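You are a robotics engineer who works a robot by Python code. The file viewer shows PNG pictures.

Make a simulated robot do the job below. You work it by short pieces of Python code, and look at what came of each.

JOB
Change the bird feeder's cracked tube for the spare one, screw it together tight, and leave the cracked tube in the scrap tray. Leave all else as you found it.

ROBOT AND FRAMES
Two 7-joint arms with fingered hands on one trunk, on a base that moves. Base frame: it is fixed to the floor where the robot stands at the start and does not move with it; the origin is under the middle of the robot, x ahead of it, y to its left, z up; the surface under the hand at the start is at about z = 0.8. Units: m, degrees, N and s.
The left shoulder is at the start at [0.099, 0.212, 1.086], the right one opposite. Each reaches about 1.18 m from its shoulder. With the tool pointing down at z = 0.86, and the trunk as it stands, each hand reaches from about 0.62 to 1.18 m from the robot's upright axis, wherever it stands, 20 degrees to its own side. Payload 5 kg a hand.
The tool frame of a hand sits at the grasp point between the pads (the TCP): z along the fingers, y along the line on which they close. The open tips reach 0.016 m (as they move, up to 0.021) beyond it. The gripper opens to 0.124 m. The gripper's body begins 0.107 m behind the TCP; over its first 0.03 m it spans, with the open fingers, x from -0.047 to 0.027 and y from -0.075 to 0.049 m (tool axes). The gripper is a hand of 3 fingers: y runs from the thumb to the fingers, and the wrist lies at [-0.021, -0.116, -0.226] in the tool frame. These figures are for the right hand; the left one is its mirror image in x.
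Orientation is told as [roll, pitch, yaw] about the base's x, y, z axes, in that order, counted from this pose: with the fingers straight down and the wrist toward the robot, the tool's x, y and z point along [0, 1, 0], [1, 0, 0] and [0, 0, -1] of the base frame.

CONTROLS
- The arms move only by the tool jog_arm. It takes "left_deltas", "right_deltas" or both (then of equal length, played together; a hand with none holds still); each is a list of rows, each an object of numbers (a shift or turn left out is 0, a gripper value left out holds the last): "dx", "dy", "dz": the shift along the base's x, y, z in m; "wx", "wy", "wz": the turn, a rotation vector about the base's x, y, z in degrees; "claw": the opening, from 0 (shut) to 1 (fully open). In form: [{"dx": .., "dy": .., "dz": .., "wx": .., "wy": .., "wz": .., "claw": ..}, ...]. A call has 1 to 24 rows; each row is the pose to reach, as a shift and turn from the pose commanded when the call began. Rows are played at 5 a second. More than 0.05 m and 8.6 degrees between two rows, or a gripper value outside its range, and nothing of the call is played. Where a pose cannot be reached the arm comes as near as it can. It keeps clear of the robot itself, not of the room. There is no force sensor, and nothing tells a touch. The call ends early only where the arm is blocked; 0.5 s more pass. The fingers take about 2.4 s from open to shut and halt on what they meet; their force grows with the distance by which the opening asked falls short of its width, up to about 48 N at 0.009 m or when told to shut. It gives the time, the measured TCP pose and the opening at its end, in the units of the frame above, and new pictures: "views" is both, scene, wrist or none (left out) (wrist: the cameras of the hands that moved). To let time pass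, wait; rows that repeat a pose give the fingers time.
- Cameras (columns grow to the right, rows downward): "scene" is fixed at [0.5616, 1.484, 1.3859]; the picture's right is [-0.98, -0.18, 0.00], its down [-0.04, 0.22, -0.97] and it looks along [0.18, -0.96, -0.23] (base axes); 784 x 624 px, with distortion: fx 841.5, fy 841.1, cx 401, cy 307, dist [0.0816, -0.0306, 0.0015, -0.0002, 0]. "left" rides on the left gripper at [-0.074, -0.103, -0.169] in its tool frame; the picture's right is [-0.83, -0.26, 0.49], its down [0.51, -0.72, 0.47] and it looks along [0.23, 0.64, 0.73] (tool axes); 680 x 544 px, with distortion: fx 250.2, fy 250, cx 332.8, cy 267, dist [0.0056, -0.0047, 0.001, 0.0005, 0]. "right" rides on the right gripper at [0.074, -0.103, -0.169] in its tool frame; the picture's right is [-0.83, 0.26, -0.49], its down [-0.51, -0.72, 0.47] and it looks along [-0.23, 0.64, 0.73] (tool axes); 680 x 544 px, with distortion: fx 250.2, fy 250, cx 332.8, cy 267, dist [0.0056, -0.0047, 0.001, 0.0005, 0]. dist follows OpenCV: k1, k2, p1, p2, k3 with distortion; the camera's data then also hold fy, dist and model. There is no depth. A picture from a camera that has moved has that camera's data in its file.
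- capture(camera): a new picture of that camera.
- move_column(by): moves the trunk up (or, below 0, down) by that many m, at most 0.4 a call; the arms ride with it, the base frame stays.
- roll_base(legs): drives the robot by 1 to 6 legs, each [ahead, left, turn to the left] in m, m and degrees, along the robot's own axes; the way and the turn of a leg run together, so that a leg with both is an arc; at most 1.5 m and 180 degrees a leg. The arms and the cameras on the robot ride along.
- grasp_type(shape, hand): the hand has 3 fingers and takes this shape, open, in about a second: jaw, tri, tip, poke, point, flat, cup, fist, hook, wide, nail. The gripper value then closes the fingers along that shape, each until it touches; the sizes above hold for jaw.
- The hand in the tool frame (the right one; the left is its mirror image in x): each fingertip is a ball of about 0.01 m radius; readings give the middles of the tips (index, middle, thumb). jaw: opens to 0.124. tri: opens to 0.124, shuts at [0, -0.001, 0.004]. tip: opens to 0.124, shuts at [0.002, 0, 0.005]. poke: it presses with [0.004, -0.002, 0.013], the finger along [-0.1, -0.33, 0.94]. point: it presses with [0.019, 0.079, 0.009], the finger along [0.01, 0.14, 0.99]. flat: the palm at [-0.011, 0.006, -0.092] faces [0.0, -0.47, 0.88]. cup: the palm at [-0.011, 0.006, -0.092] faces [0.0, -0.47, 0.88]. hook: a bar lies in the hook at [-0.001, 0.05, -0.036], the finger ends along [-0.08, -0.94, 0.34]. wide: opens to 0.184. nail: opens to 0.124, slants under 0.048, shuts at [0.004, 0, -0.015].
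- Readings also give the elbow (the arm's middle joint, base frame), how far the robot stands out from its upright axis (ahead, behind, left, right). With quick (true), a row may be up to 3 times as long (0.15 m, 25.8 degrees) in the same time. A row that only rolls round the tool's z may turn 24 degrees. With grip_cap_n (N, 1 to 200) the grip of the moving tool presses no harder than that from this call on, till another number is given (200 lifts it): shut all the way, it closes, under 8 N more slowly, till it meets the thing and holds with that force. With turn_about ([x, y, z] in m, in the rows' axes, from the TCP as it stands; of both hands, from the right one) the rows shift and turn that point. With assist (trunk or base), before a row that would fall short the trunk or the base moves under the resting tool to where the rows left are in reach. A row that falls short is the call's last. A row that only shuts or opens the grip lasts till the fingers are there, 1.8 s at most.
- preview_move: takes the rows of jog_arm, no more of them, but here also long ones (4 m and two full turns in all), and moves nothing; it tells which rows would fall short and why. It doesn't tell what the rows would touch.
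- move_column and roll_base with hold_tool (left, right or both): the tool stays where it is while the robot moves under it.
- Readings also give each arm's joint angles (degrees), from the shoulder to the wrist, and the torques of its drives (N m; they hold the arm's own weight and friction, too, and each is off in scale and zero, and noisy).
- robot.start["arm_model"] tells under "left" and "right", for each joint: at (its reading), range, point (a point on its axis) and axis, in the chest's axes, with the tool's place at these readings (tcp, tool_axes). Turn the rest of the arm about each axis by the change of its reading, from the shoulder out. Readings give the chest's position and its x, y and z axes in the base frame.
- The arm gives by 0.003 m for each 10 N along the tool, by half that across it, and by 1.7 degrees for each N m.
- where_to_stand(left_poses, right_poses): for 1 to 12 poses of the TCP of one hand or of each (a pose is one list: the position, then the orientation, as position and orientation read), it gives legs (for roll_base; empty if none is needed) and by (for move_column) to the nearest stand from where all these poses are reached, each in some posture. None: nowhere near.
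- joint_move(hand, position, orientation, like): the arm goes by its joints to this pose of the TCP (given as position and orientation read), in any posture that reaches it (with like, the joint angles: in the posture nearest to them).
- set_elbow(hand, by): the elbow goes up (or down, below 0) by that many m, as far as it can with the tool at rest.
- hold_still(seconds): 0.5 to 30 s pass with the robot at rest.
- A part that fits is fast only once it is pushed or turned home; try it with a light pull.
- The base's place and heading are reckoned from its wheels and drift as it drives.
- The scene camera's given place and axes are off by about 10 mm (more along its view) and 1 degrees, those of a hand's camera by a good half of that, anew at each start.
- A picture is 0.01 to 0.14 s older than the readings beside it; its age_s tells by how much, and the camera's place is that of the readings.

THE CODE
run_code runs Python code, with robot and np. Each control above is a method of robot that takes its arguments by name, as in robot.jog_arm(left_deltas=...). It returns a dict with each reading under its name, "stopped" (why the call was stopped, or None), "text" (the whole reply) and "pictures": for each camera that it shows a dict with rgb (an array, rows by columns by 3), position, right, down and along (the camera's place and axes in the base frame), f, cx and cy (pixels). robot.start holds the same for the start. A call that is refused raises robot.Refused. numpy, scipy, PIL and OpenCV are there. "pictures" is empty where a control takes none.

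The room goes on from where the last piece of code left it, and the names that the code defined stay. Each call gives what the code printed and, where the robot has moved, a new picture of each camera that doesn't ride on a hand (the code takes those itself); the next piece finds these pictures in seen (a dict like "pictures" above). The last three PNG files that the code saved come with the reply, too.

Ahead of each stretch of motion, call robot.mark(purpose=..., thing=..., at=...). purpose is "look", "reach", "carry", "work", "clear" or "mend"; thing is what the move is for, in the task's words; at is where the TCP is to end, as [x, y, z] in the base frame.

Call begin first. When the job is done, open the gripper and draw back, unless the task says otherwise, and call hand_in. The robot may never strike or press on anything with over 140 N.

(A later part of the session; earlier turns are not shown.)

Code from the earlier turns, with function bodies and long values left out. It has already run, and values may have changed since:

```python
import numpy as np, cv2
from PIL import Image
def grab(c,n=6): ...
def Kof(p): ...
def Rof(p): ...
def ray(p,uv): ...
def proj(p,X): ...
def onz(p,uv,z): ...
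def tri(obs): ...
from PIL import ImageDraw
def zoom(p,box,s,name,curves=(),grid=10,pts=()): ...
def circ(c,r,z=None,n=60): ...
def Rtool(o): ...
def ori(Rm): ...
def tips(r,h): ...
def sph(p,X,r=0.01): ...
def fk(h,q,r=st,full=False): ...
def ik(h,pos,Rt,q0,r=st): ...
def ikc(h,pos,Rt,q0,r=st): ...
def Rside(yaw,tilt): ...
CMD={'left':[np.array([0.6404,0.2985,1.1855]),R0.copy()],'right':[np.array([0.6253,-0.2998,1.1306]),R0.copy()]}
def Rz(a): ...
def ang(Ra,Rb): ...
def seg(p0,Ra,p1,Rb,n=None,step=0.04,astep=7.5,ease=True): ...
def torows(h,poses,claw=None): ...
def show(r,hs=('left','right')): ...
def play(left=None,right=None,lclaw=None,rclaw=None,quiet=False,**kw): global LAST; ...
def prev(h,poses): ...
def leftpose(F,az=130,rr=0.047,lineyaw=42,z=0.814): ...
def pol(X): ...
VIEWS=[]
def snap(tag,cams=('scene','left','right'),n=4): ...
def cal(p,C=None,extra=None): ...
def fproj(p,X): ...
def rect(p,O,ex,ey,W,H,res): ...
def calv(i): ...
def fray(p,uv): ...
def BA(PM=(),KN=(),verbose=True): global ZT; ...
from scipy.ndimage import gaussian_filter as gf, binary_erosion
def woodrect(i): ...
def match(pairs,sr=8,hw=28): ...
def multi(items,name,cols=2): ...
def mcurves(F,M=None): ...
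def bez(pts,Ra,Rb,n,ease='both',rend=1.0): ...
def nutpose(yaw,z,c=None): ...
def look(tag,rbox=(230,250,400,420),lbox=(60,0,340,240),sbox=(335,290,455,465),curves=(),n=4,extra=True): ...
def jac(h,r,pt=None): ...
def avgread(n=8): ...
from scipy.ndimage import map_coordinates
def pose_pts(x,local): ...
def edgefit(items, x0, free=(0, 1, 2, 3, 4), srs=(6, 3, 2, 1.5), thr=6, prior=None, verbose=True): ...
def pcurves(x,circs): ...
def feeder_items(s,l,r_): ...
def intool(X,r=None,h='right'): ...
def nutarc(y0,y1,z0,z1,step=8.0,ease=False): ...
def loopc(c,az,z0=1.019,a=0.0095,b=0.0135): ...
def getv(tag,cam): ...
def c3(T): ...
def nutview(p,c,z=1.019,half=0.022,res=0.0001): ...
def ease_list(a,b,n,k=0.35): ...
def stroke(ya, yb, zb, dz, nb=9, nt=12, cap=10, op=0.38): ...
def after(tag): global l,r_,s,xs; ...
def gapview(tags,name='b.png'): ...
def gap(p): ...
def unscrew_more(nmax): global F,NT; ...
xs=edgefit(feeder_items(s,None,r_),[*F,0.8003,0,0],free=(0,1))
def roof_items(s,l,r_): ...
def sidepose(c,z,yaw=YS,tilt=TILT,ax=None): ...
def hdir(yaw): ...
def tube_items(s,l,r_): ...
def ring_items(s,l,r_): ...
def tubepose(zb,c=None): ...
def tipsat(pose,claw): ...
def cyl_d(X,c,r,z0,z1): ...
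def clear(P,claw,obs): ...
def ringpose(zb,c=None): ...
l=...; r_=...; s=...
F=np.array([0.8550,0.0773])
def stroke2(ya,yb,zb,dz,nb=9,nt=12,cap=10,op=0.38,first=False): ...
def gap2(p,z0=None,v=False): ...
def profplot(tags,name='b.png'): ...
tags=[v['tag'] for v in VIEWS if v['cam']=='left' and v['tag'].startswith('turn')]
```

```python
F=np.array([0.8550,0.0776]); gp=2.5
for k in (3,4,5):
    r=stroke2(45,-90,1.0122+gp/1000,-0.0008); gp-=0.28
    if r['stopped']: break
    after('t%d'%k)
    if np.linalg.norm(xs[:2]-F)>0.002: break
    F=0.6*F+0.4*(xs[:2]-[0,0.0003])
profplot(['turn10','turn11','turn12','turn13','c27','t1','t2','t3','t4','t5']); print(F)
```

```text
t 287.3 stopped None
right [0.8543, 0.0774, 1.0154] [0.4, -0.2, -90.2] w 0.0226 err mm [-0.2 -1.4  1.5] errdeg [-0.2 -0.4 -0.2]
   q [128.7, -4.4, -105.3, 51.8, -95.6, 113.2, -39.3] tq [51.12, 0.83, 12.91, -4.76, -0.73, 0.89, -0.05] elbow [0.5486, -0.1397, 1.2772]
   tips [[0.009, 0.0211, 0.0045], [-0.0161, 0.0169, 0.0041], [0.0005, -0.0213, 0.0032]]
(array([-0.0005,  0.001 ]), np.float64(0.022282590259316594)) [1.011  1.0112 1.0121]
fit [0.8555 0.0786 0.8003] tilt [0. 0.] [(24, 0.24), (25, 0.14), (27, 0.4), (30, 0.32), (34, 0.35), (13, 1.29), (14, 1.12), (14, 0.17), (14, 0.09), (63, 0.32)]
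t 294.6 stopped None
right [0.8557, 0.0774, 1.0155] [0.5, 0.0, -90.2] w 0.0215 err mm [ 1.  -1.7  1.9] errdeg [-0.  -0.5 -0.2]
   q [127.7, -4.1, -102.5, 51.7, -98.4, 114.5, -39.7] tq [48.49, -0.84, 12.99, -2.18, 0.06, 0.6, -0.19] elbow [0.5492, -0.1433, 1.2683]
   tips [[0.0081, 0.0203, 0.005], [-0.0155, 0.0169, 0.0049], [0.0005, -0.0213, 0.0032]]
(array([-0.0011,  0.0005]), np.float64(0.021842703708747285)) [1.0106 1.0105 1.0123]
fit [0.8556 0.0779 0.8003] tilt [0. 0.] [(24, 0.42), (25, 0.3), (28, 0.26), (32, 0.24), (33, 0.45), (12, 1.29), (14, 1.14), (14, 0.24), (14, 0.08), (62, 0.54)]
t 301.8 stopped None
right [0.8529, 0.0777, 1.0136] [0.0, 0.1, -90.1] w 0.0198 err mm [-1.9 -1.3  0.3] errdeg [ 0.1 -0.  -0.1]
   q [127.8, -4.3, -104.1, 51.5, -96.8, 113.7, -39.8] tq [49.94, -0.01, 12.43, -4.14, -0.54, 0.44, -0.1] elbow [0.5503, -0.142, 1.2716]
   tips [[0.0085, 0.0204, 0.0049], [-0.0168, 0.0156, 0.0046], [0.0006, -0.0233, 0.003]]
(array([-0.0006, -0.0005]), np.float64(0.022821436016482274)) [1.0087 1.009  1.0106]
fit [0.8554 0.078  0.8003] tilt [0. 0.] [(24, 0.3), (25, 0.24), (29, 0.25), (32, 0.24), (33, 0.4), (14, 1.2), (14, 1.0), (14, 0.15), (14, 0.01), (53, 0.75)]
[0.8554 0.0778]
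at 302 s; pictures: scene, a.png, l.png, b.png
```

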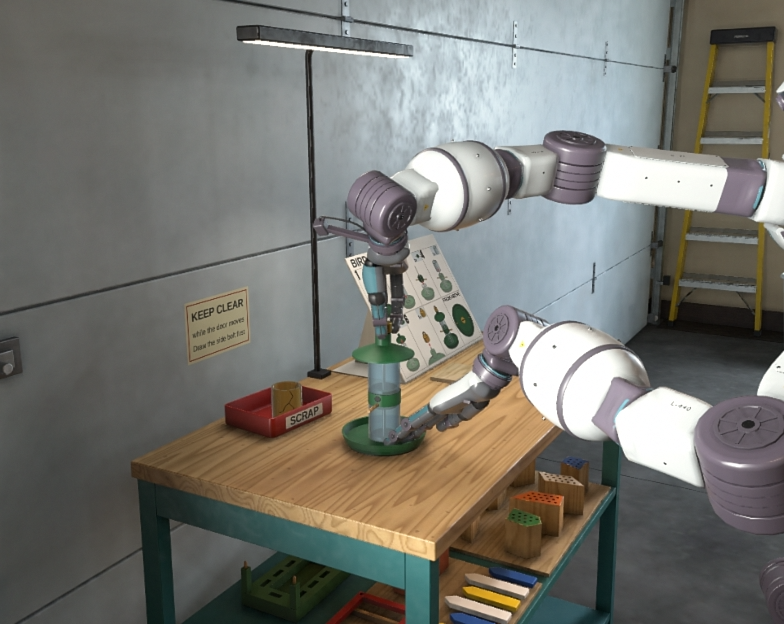

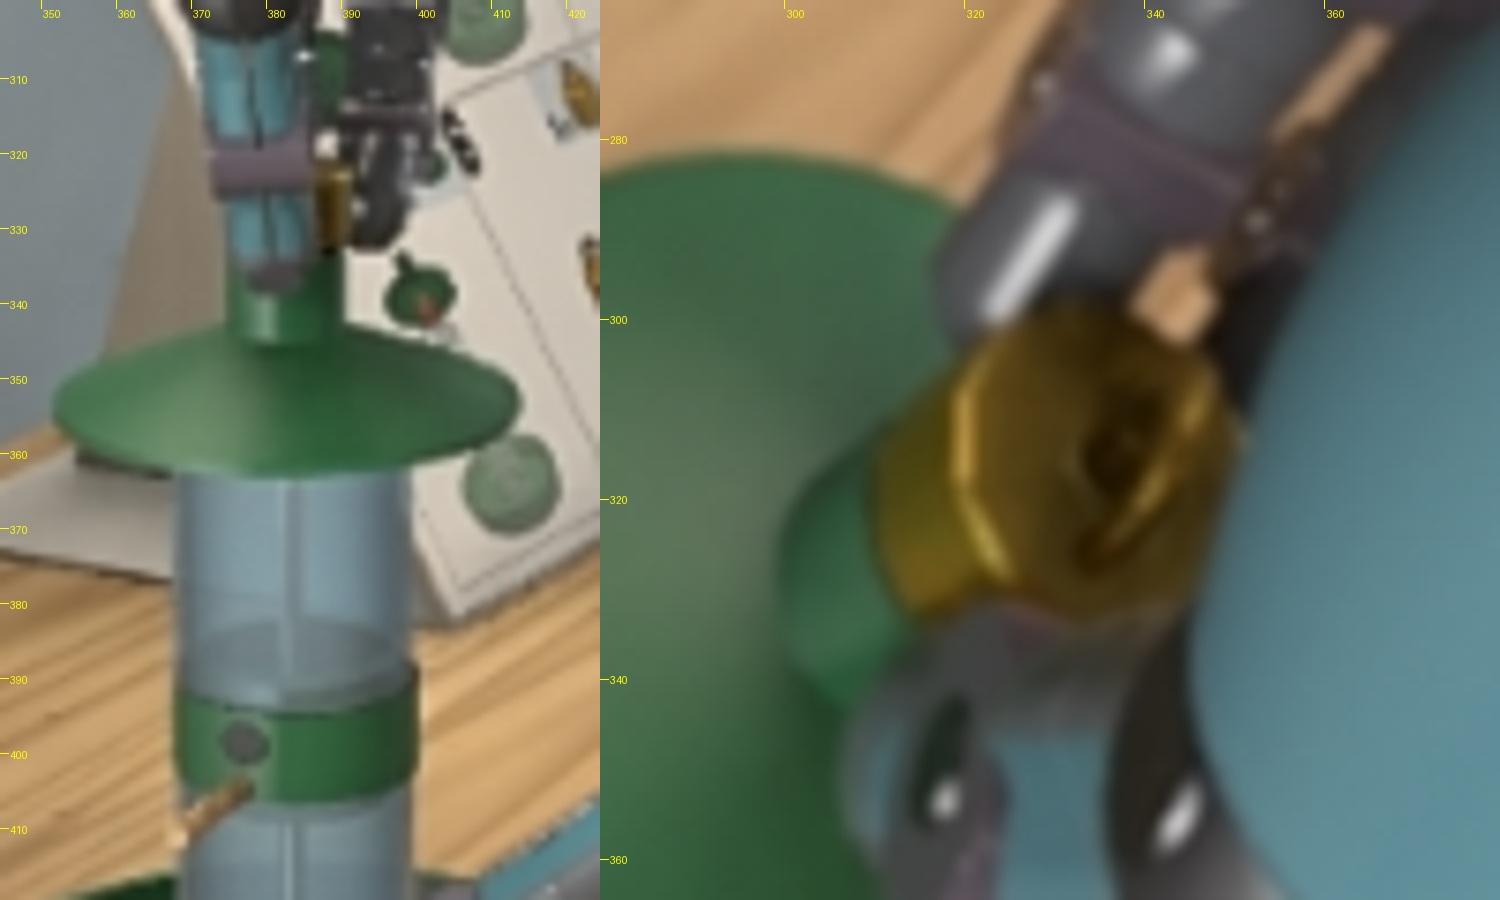

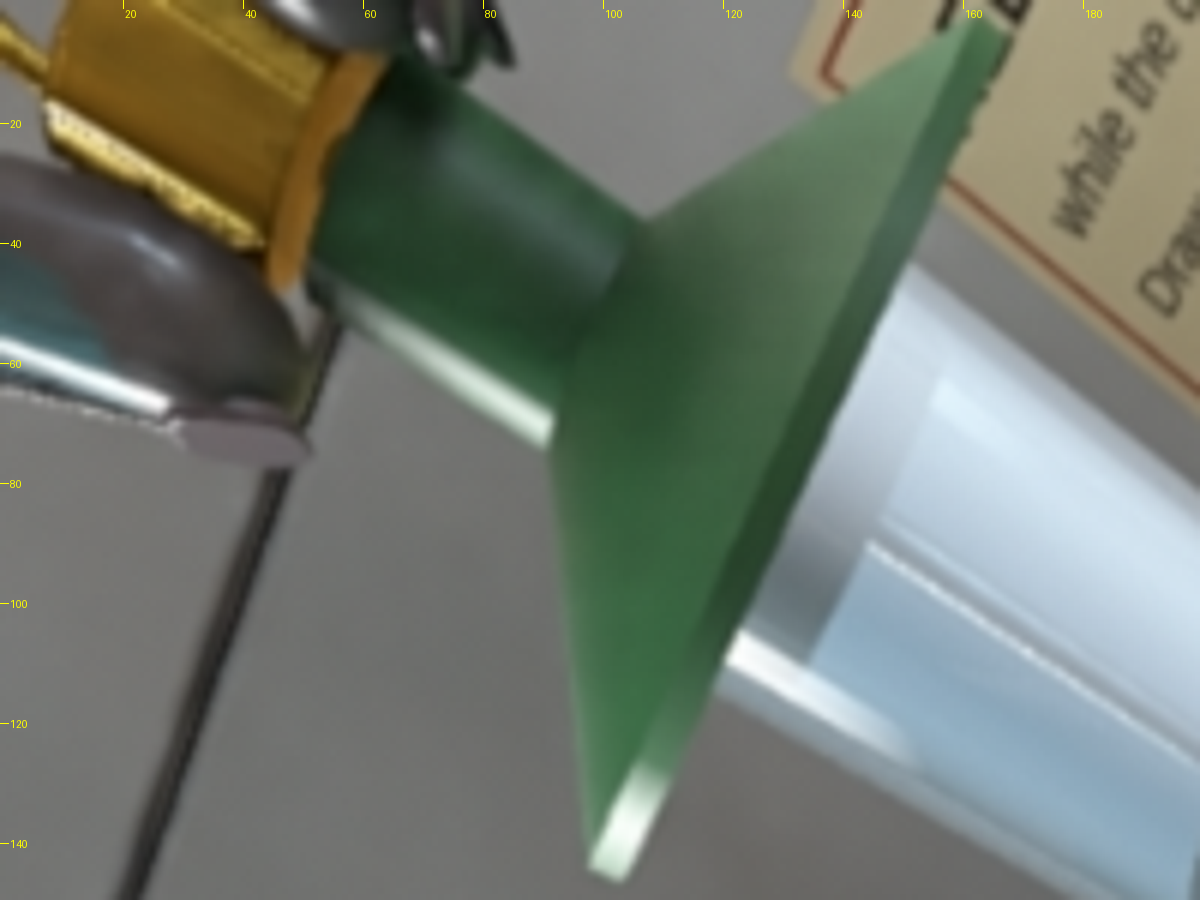

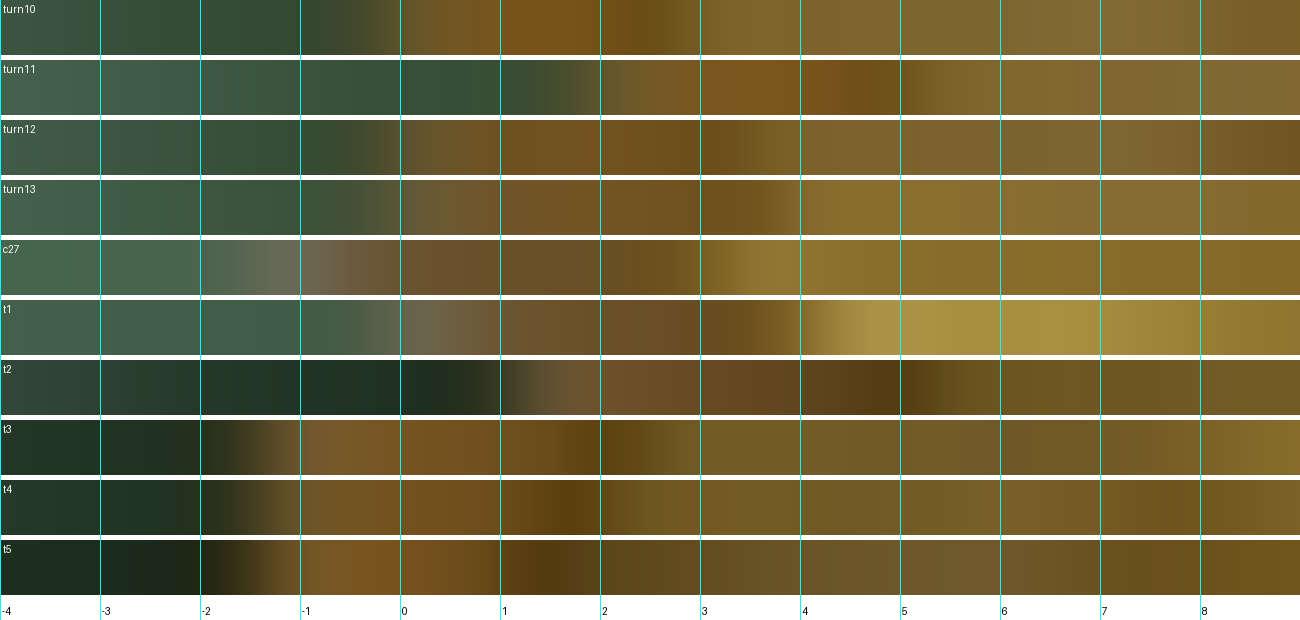

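```python
gp=2.3
for k in (6,7,8,9):
    r=stroke2(45,-90,1.0115+gp/1000,-0.0006); gp-=0.29
    if r['stopped']: break
    after('t%d'%k)
    if np.linalg.norm(xs[:2]-F)>0.002: break
    F=0.6*F+0.4*(xs[:2]-[0,0.0003])
profplot(['turn4','turn5','turn6','turn7','turn8','turn9','t5','t6','t7','t8','t9']); print(F)
```

```text
t 309.0 stopped None
right [0.8558, 0.0777, 1.0147] [0.4, -0.2, -90.2] w 0.0201 err mm [ 0.9 -1.3  1.5] errdeg [-0.2 -0.4 -0.2]
   q [127.1, -4.3, -102.4, 51.4, -98.8, 114.5, -39.6] tq [50.26, 0.8, 12.77, -3.09, -0.73, 0.28, -0.04] elbow [0.5496, -0.1392, 1.2694]
   tips [[0.0085, 0.0204, 0.0049], [-0.0149, 0.0173, 0.0038], [0.0004, -0.0216, 0.0029]]
(array([-0.0008,  0.0004]), np.float64(0.022034434801248205)) [1.0099 1.0109 1.0117]
fit [0.8554 0.0782 0.8003] tilt [0. 0.] [(24, 0.25), (25, 0.26), (28, 0.29), (33, 0.29), (34, 0.41), (14, 1.22), (14, 1.02), (14, 0.07), (14, 0.04), (65, 0.38)]
t 316.5 stopped None
right [0.8544, 0.0781, 1.0145] [0.2, 0.0, -89.9] w 0.0223 err mm [-0.5 -0.9  1.6] errdeg [ 0.  -0.2  0.1]
   q [129.0, -4.5, -105.4, 51.6, -95.3, 113.2, -39.7] tq [50.05, 2.02, 12.03, -5.27, -1.04, 0.67, 0.01] elbow [0.55, -0.1394, 1.2755]
   tips [[0.009, 0.022, 0.0053], [-0.0165, 0.0162, 0.0048], [0.0004, -0.0216, 0.0029]]
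(array([0.0004, 0.0011]), np.float64(0.022657317820949006)) [1.0092 1.0096 1.0116]
fit [0.8557 0.0777 0.8003] tilt [0. 0.] [(24, 0.32), (25, 0.31), (29, 0.23), (34, 0.27), (32, 0.39), (6, 1.29), (14, 1.1), (14, 0.19), (14, 0.1), (59, 0.69)]
t 323.9 stopped None
right [0.855, 0.0776, 1.014] [0.3, -0.1, -90.0] w 0.0179 err mm [-0.  -1.2  1.4] errdeg [-0.1 -0.3  0. ]
   q [127.7, -4.1, -102.5, 51.5, -98.5, 114.6, -39.9] tq [50.16, 1.2, 12.99, -3.13, -0.67, 0.52, 0.06] elbow [0.5492, -0.1423, 1.2658]
   tips [[0.0089, 0.0196, 0.0054], [-0.0163, 0.0174, 0.0051], [0.0, -0.0217, 0.0031]]
(array([-0.0021,  0.0004]), np.float64(0.022166424605134714)) [1.0087 1.0088 1.0109]
fit [0.8556 0.0769 0.8003] tilt [0. 0.] [(24, 0.29), (25, 0.43), (28, 0.15), (34, 0.34), (32, 0.38), (14, 1.2), (14, 0.94), (14, 0.04), (14, 0.08), (63, 0.29)]
t 331.1 stopped None
right [0.8545, 0.0783, 1.0123] [0.0, 0.0, -90.0] w 0.021 err mm [-0.5 -0.1 -0. ] errdeg [0. 0. 0.]
   q [129.0, -4.4, -105.2, 51.7, -95.3, 113.2, -39.6] tq [51.51, 1.52, 13.27, -4.86, -0.6, 0.63, -0.22] elbow [0.5478, -0.1401, 1.2768]
   tips [[0.0091, 0.0221, 0.0048], [-0.015, 0.0175, 0.0055], [-0.0006, -0.0224, 0.0027]]
(array([0.0007, 0.0006]), np.float64(0.02305878115437815)) [1.0075 1.0068 1.0096]
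fit [0.8555 0.0781 0.8003] tilt [0. 0.] [(24, 0.23), (25, 0.17), (29, 0.32), (33, 0.31), (33, 0.43), (14, 1.27), (14, 1.04), (14, 0.14), (14, 0.04), (62, 0.31)]
[0.8555 0.0774]
at 331 s; pictures: scene, a.png, l.png, b.png
```

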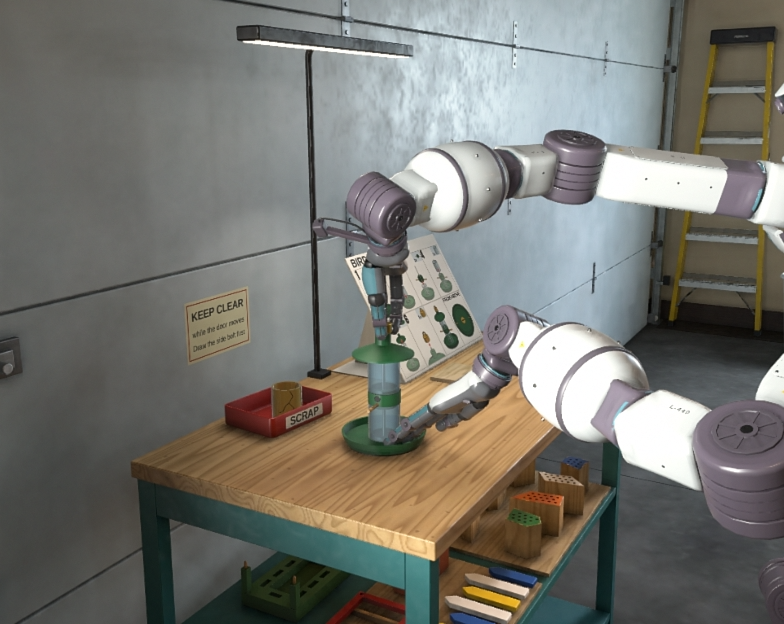

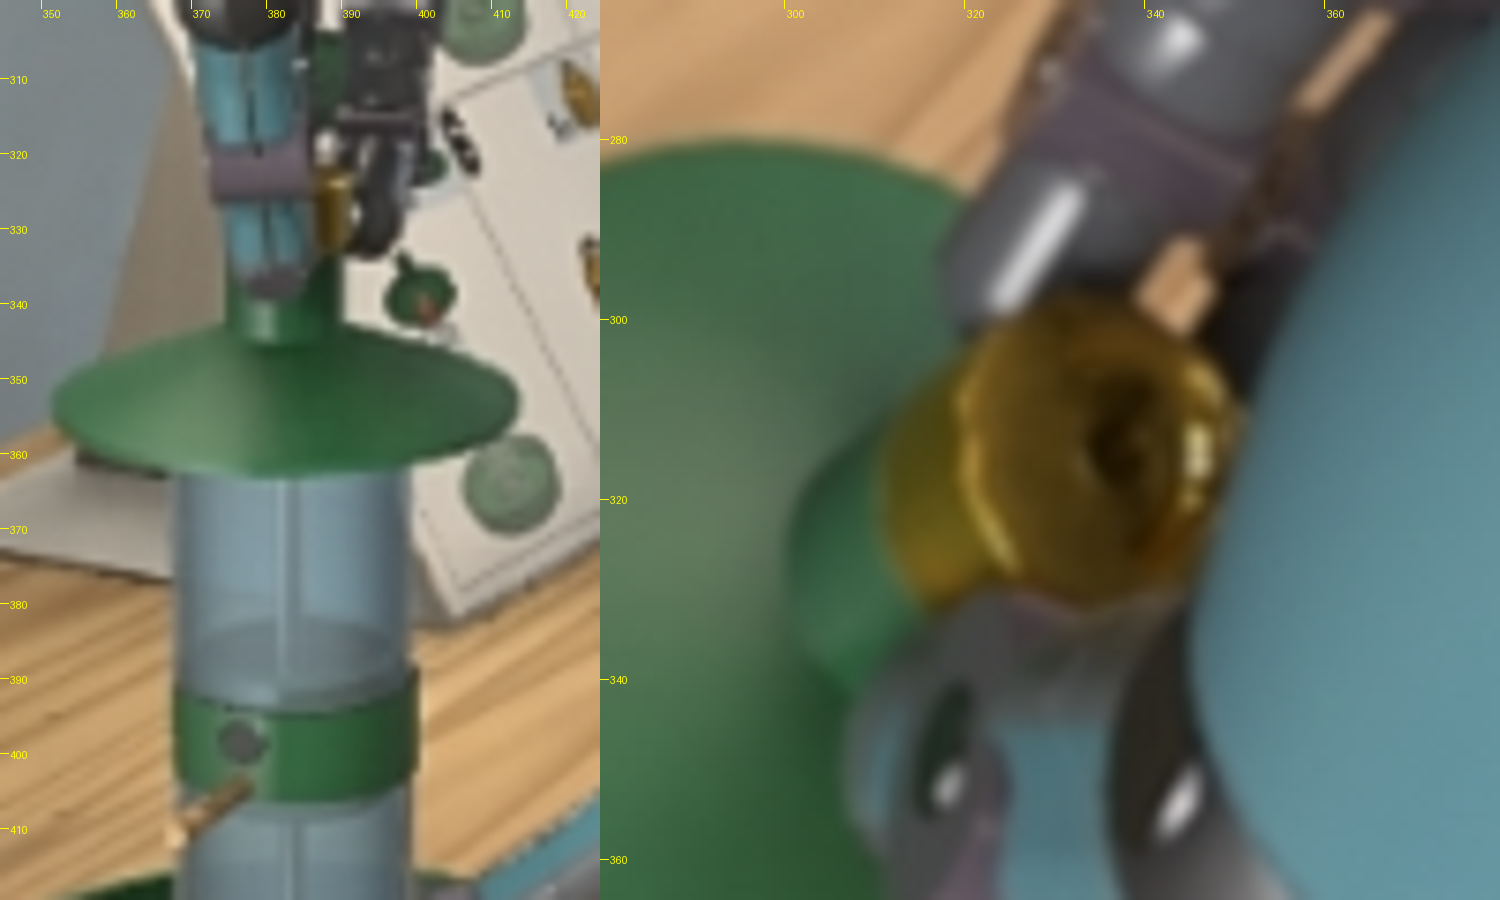

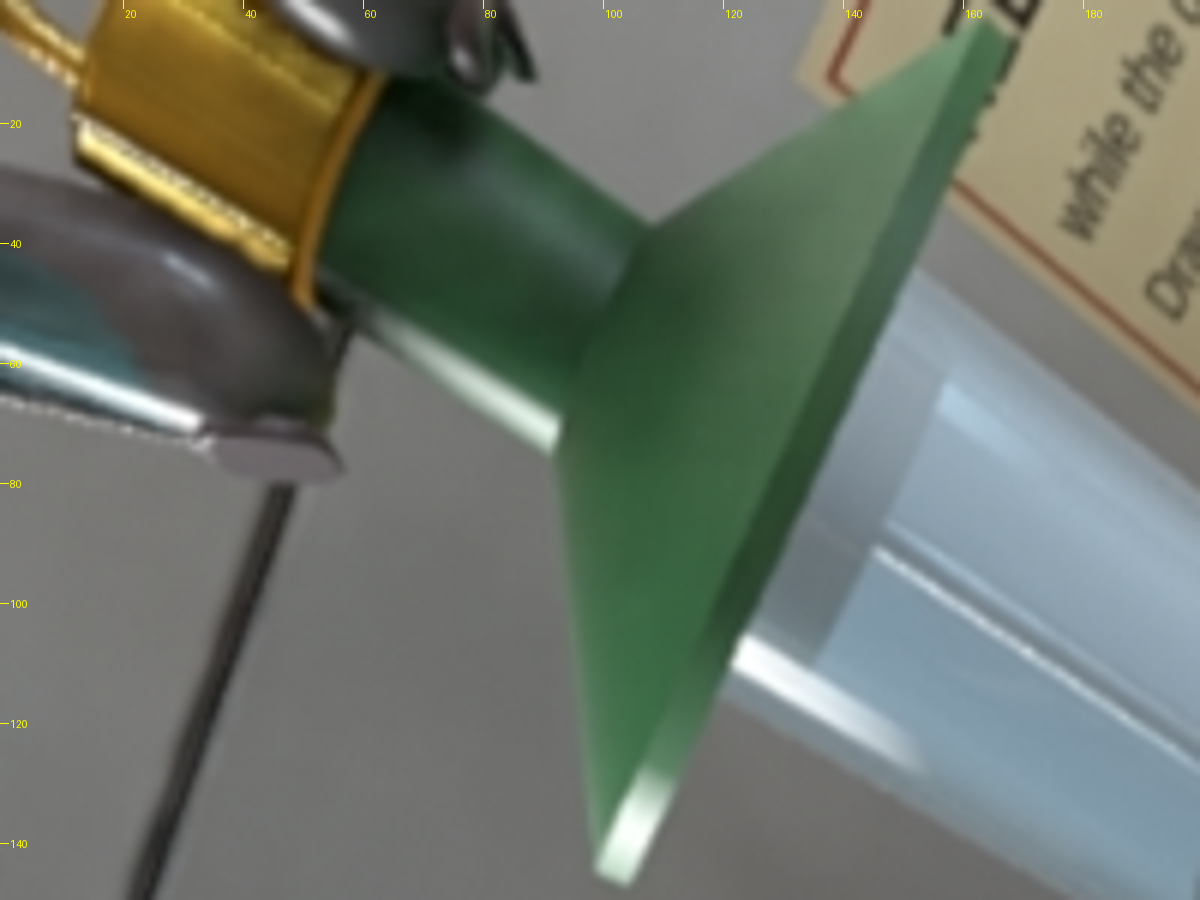

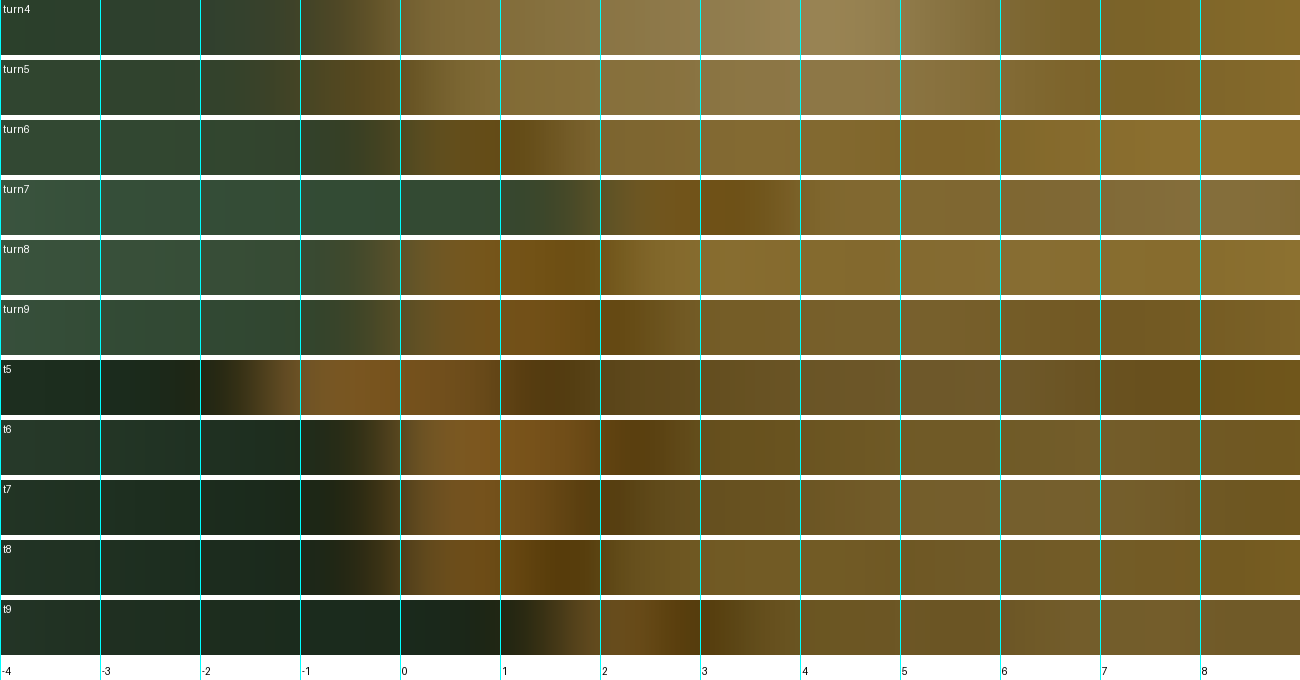

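```python
gp=1.15
for k in (10,11):
    r=stroke2(45,-90,1.0115+gp/1000,-0.0006); gp-=0.29
    if r['stopped']: break
    after('t%d'%k)
    if np.linalg.norm(xs[:2]-F)>0.002: break
    F=0.6*F+0.4*(xs[:2]-[0,0.0003])
gapview(['turn1b','turn4','turn5','t9','t10','t11'],'l.png')
multi([(getv(t,'right'),(305,290,360,340),8) for t in ['t1','t2','t3','t4','t5','t6','t7','t8','t9','t10','t11']],'b.png',cols=4)
```

```text
t 338.4 stopped None
right [0.8552, 0.0784, 1.0125] [0.3, -0.1, -89.9] w 0.0187 err mm [ 0.2 -0.2  0.4] errdeg [-0.1 -0.3  0.1]
   q [126.8, -4.2, -102.4, 51.5, -98.9, 114.4, -39.8] tq [50.4, 1.77, 11.76, -4.18, -1.1, 0.6, 0.0] elbow [0.551, -0.1432, 1.2709]
   tips [[0.0075, 0.0205, 0.0055], [-0.0161, 0.0177, 0.0051], [0.0006, -0.0223, 0.0039]]
(array([-0.002 ,  0.0001]), np.float64(0.022537977946410402)) [1.0071 1.0073 1.0086]
fit [0.8552 0.078  0.8003] tilt [0. 0.] [(24, 0.22), (25, 0.17), (28, 0.38), (33, 0.39), (31, 0.48), (14, 0.94), (14, 0.81), (14, 0.22), (14, 0.18), (60, 0.18)]
t 345.6 stopped None
right [0.8533, 0.0771, 1.0112] [0.3, 0.0, -90.1] w 0.0213 err mm [-1.6 -1.6 -0.6] errdeg [-0.  -0.3 -0.1]
   q [128.8, -4.3, -105.1, 51.9, -95.6, 113.2, -39.3] tq [51.28, 1.26, 13.03, -5.27, -1.21, 0.33, 0.11] elbow [0.5469, -0.142, 1.2746]
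   tips [[0.0092, 0.0215, 0.0051], [-0.0153, 0.0156, 0.0046], [-0.0001, -0.0215, 0.0031]]
(array([0.0012, 0.0007]), np.float64(0.022255480624435102)) [1.0061 1.0065 1.0081]
fit [0.856  0.0779 0.8003] tilt [0. 0.] [(24, 0.23), (25, 0.3), (29, 0.34), (33, 0.3), (32, 0.37), (6, 0.98), (14, 1.22), (14, 0.05), (13, 0.22), (64, 0.32)]
at 346 s; pictures: scene, a.png, l.png, b.png
```

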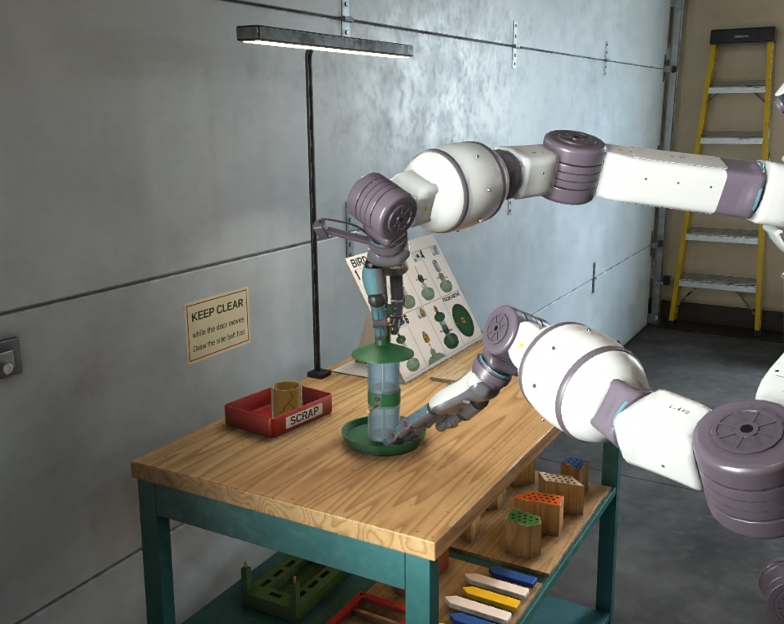

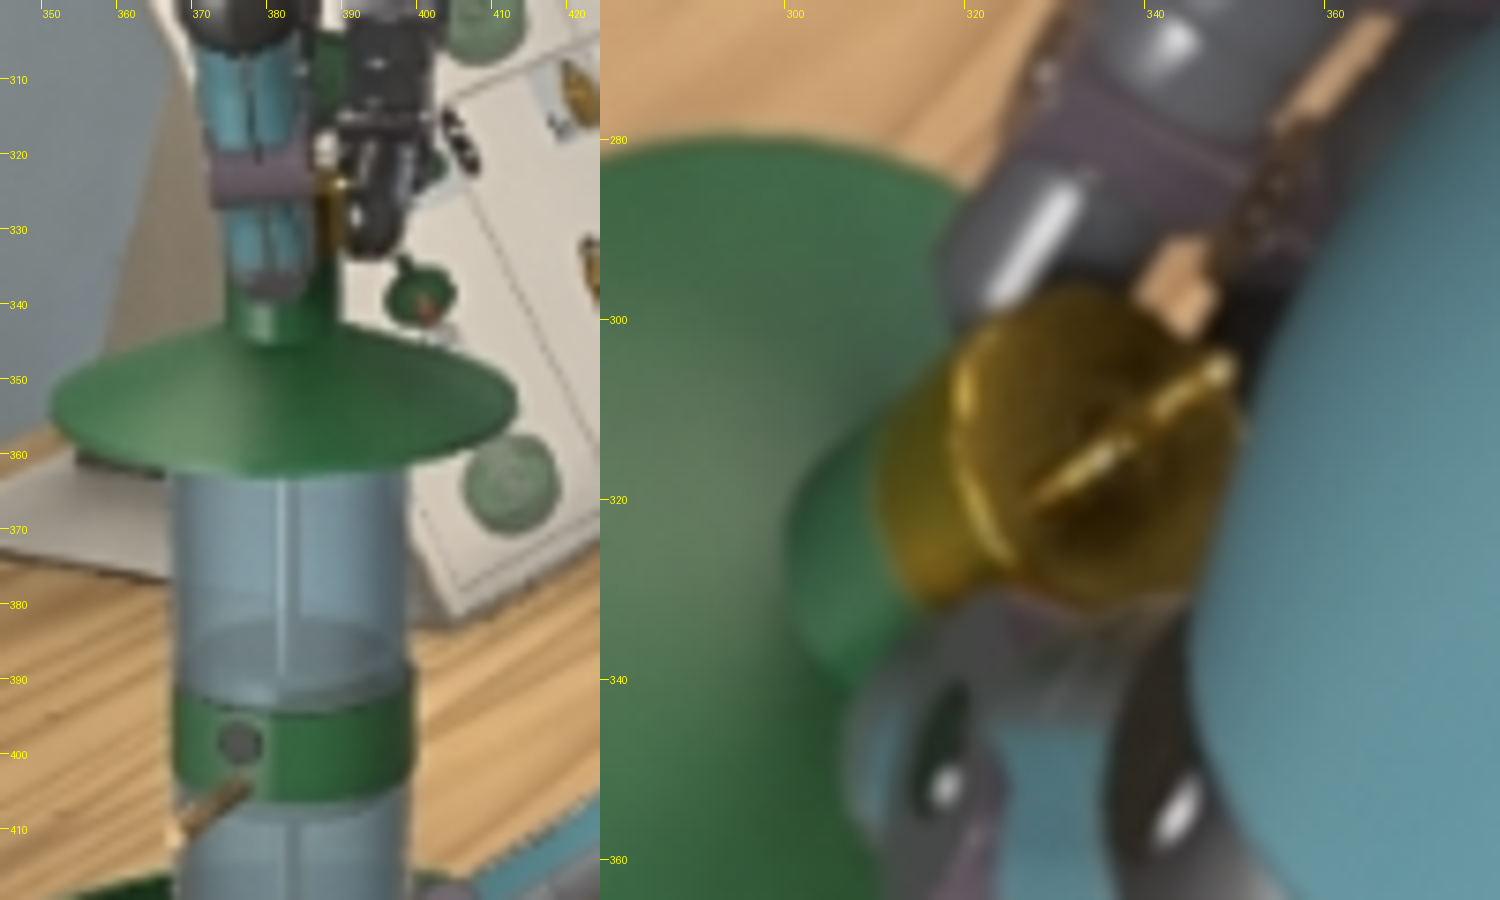

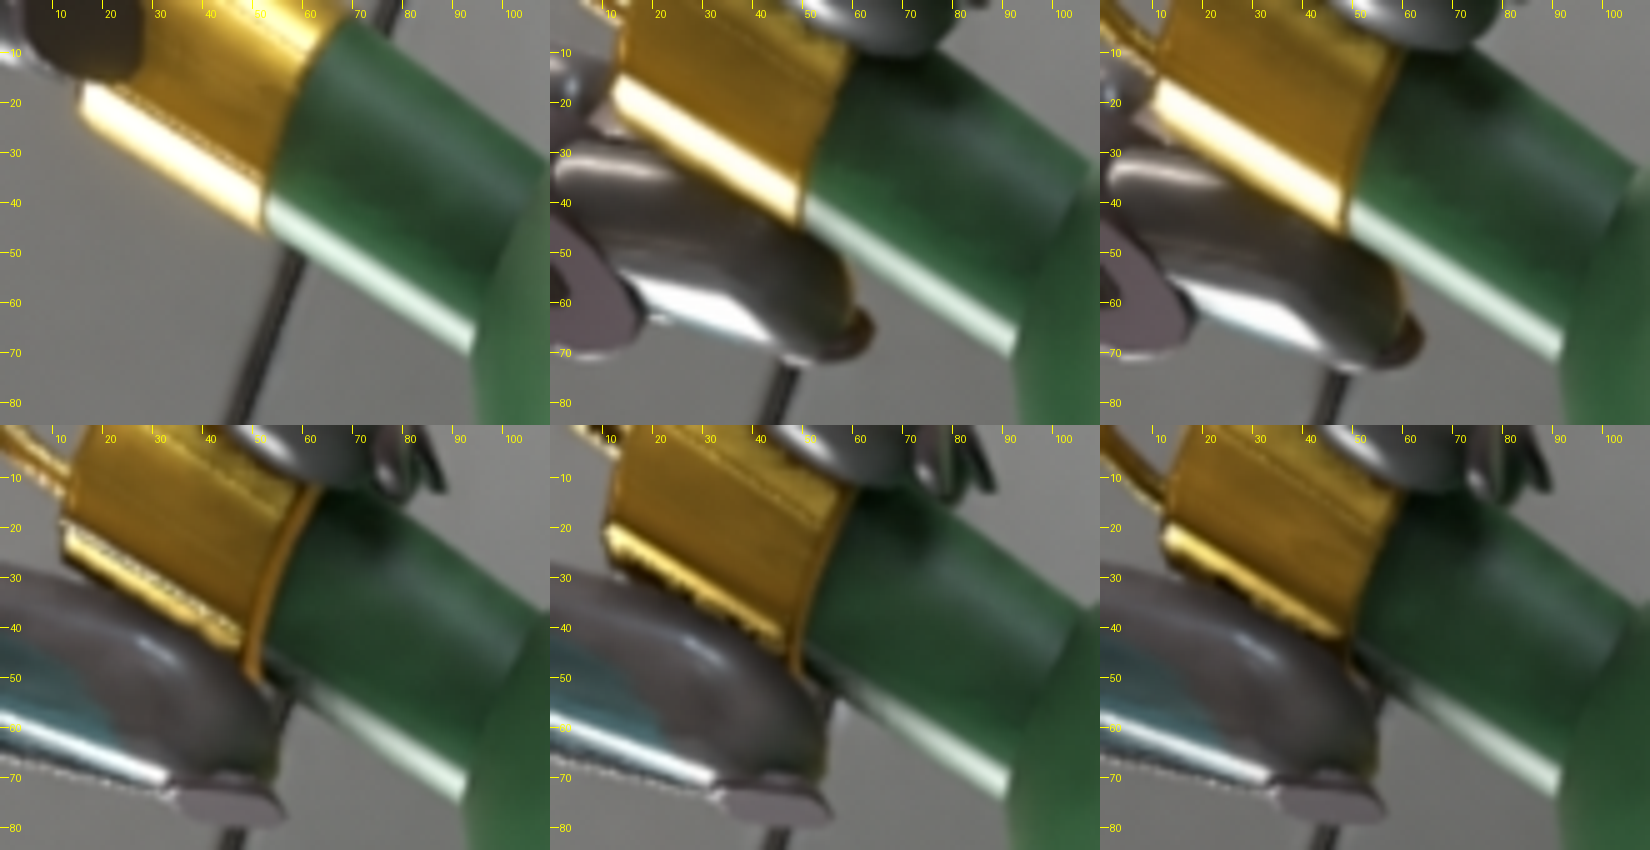

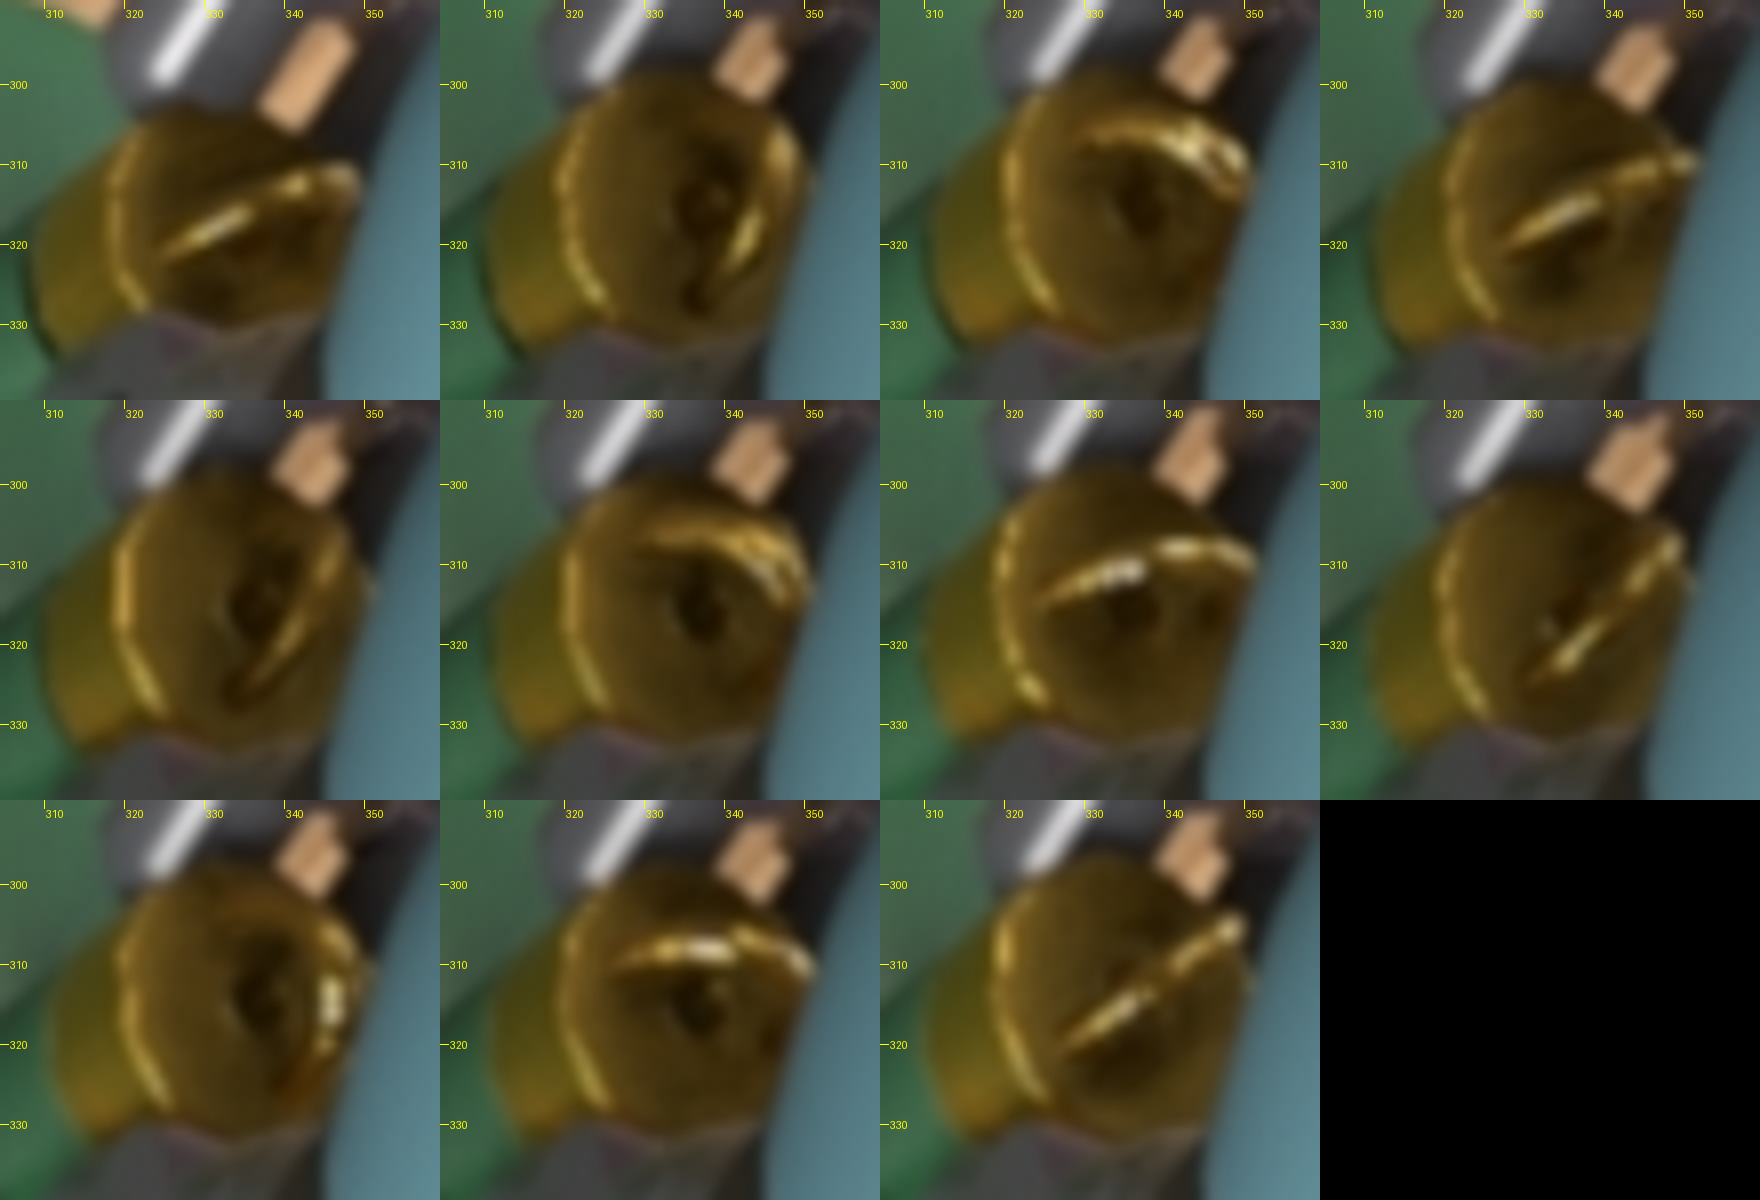

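```python
r=stroke2(45,-90,1.0118,-0.0005,cap=10)
after('t12')
gapview(['turn1b','turn4','t11','t12'],'l.png')
def loopc(az,c=None,zt=1.0185,rr=0.009,zc=0.006):
    c=F if c is None else c
    t=np.linspace(-0.7,np.pi+0.7,40); d=np.array([np.cos(np.radians(az)),np.sin(np.radians(az))])
    return np.c_[c[0]+rr*np.cos(t)*d[0],c[1]+rr*np.cos(t)*d[1],zt+zc+rr*np.sin(t)]
multi([(getv('t11','right'),(305,290,360,340),12,dict(curves=[loopc(54,zt=1.019)])),(r_,(305,290,360,340),12,dict(curves=[loopc(54-127)])),(getv('t11','scene'),(345,380,425,460),8),(s,(345,380,425,460),8)],'b.png')
```

```text
t 352.8 stopped None
right [0.8558, 0.0784, 1.0132] [0.2, -0.2, -89.9] w 0.0172 err mm [ 0.7 -0.3  1.9] errdeg [-0.2 -0.2  0.1]
   q [127.0, -4.3, -102.4, 51.3, -98.9, 114.5, -40.1] tq [48.94, 0.03, 12.12, -3.22, -0.29, 1.2, -0.13] elbow [0.5498, -0.1445, 1.2679]
   tips [[0.0096, 0.0186, 0.005], [-0.015, 0.0172, 0.005], [0.0008, -0.0194, 0.0041]]
(array([-0.0018,  0.0012]), np.float64(0.020766677013983083)) [1.0083 1.0082 1.009 ]
fit [0.856  0.077  0.8003] tilt [0. 0.] [(24, 0.32), (25, 0.41), (28, 0.15), (34, 0.29), (32, 0.45), (0, None), (14, 1.16), (14, 0.24), (14, 0.16), (56, 0.29)]
at 353 s; pictures: scene, a.png, l.png, b.png
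```

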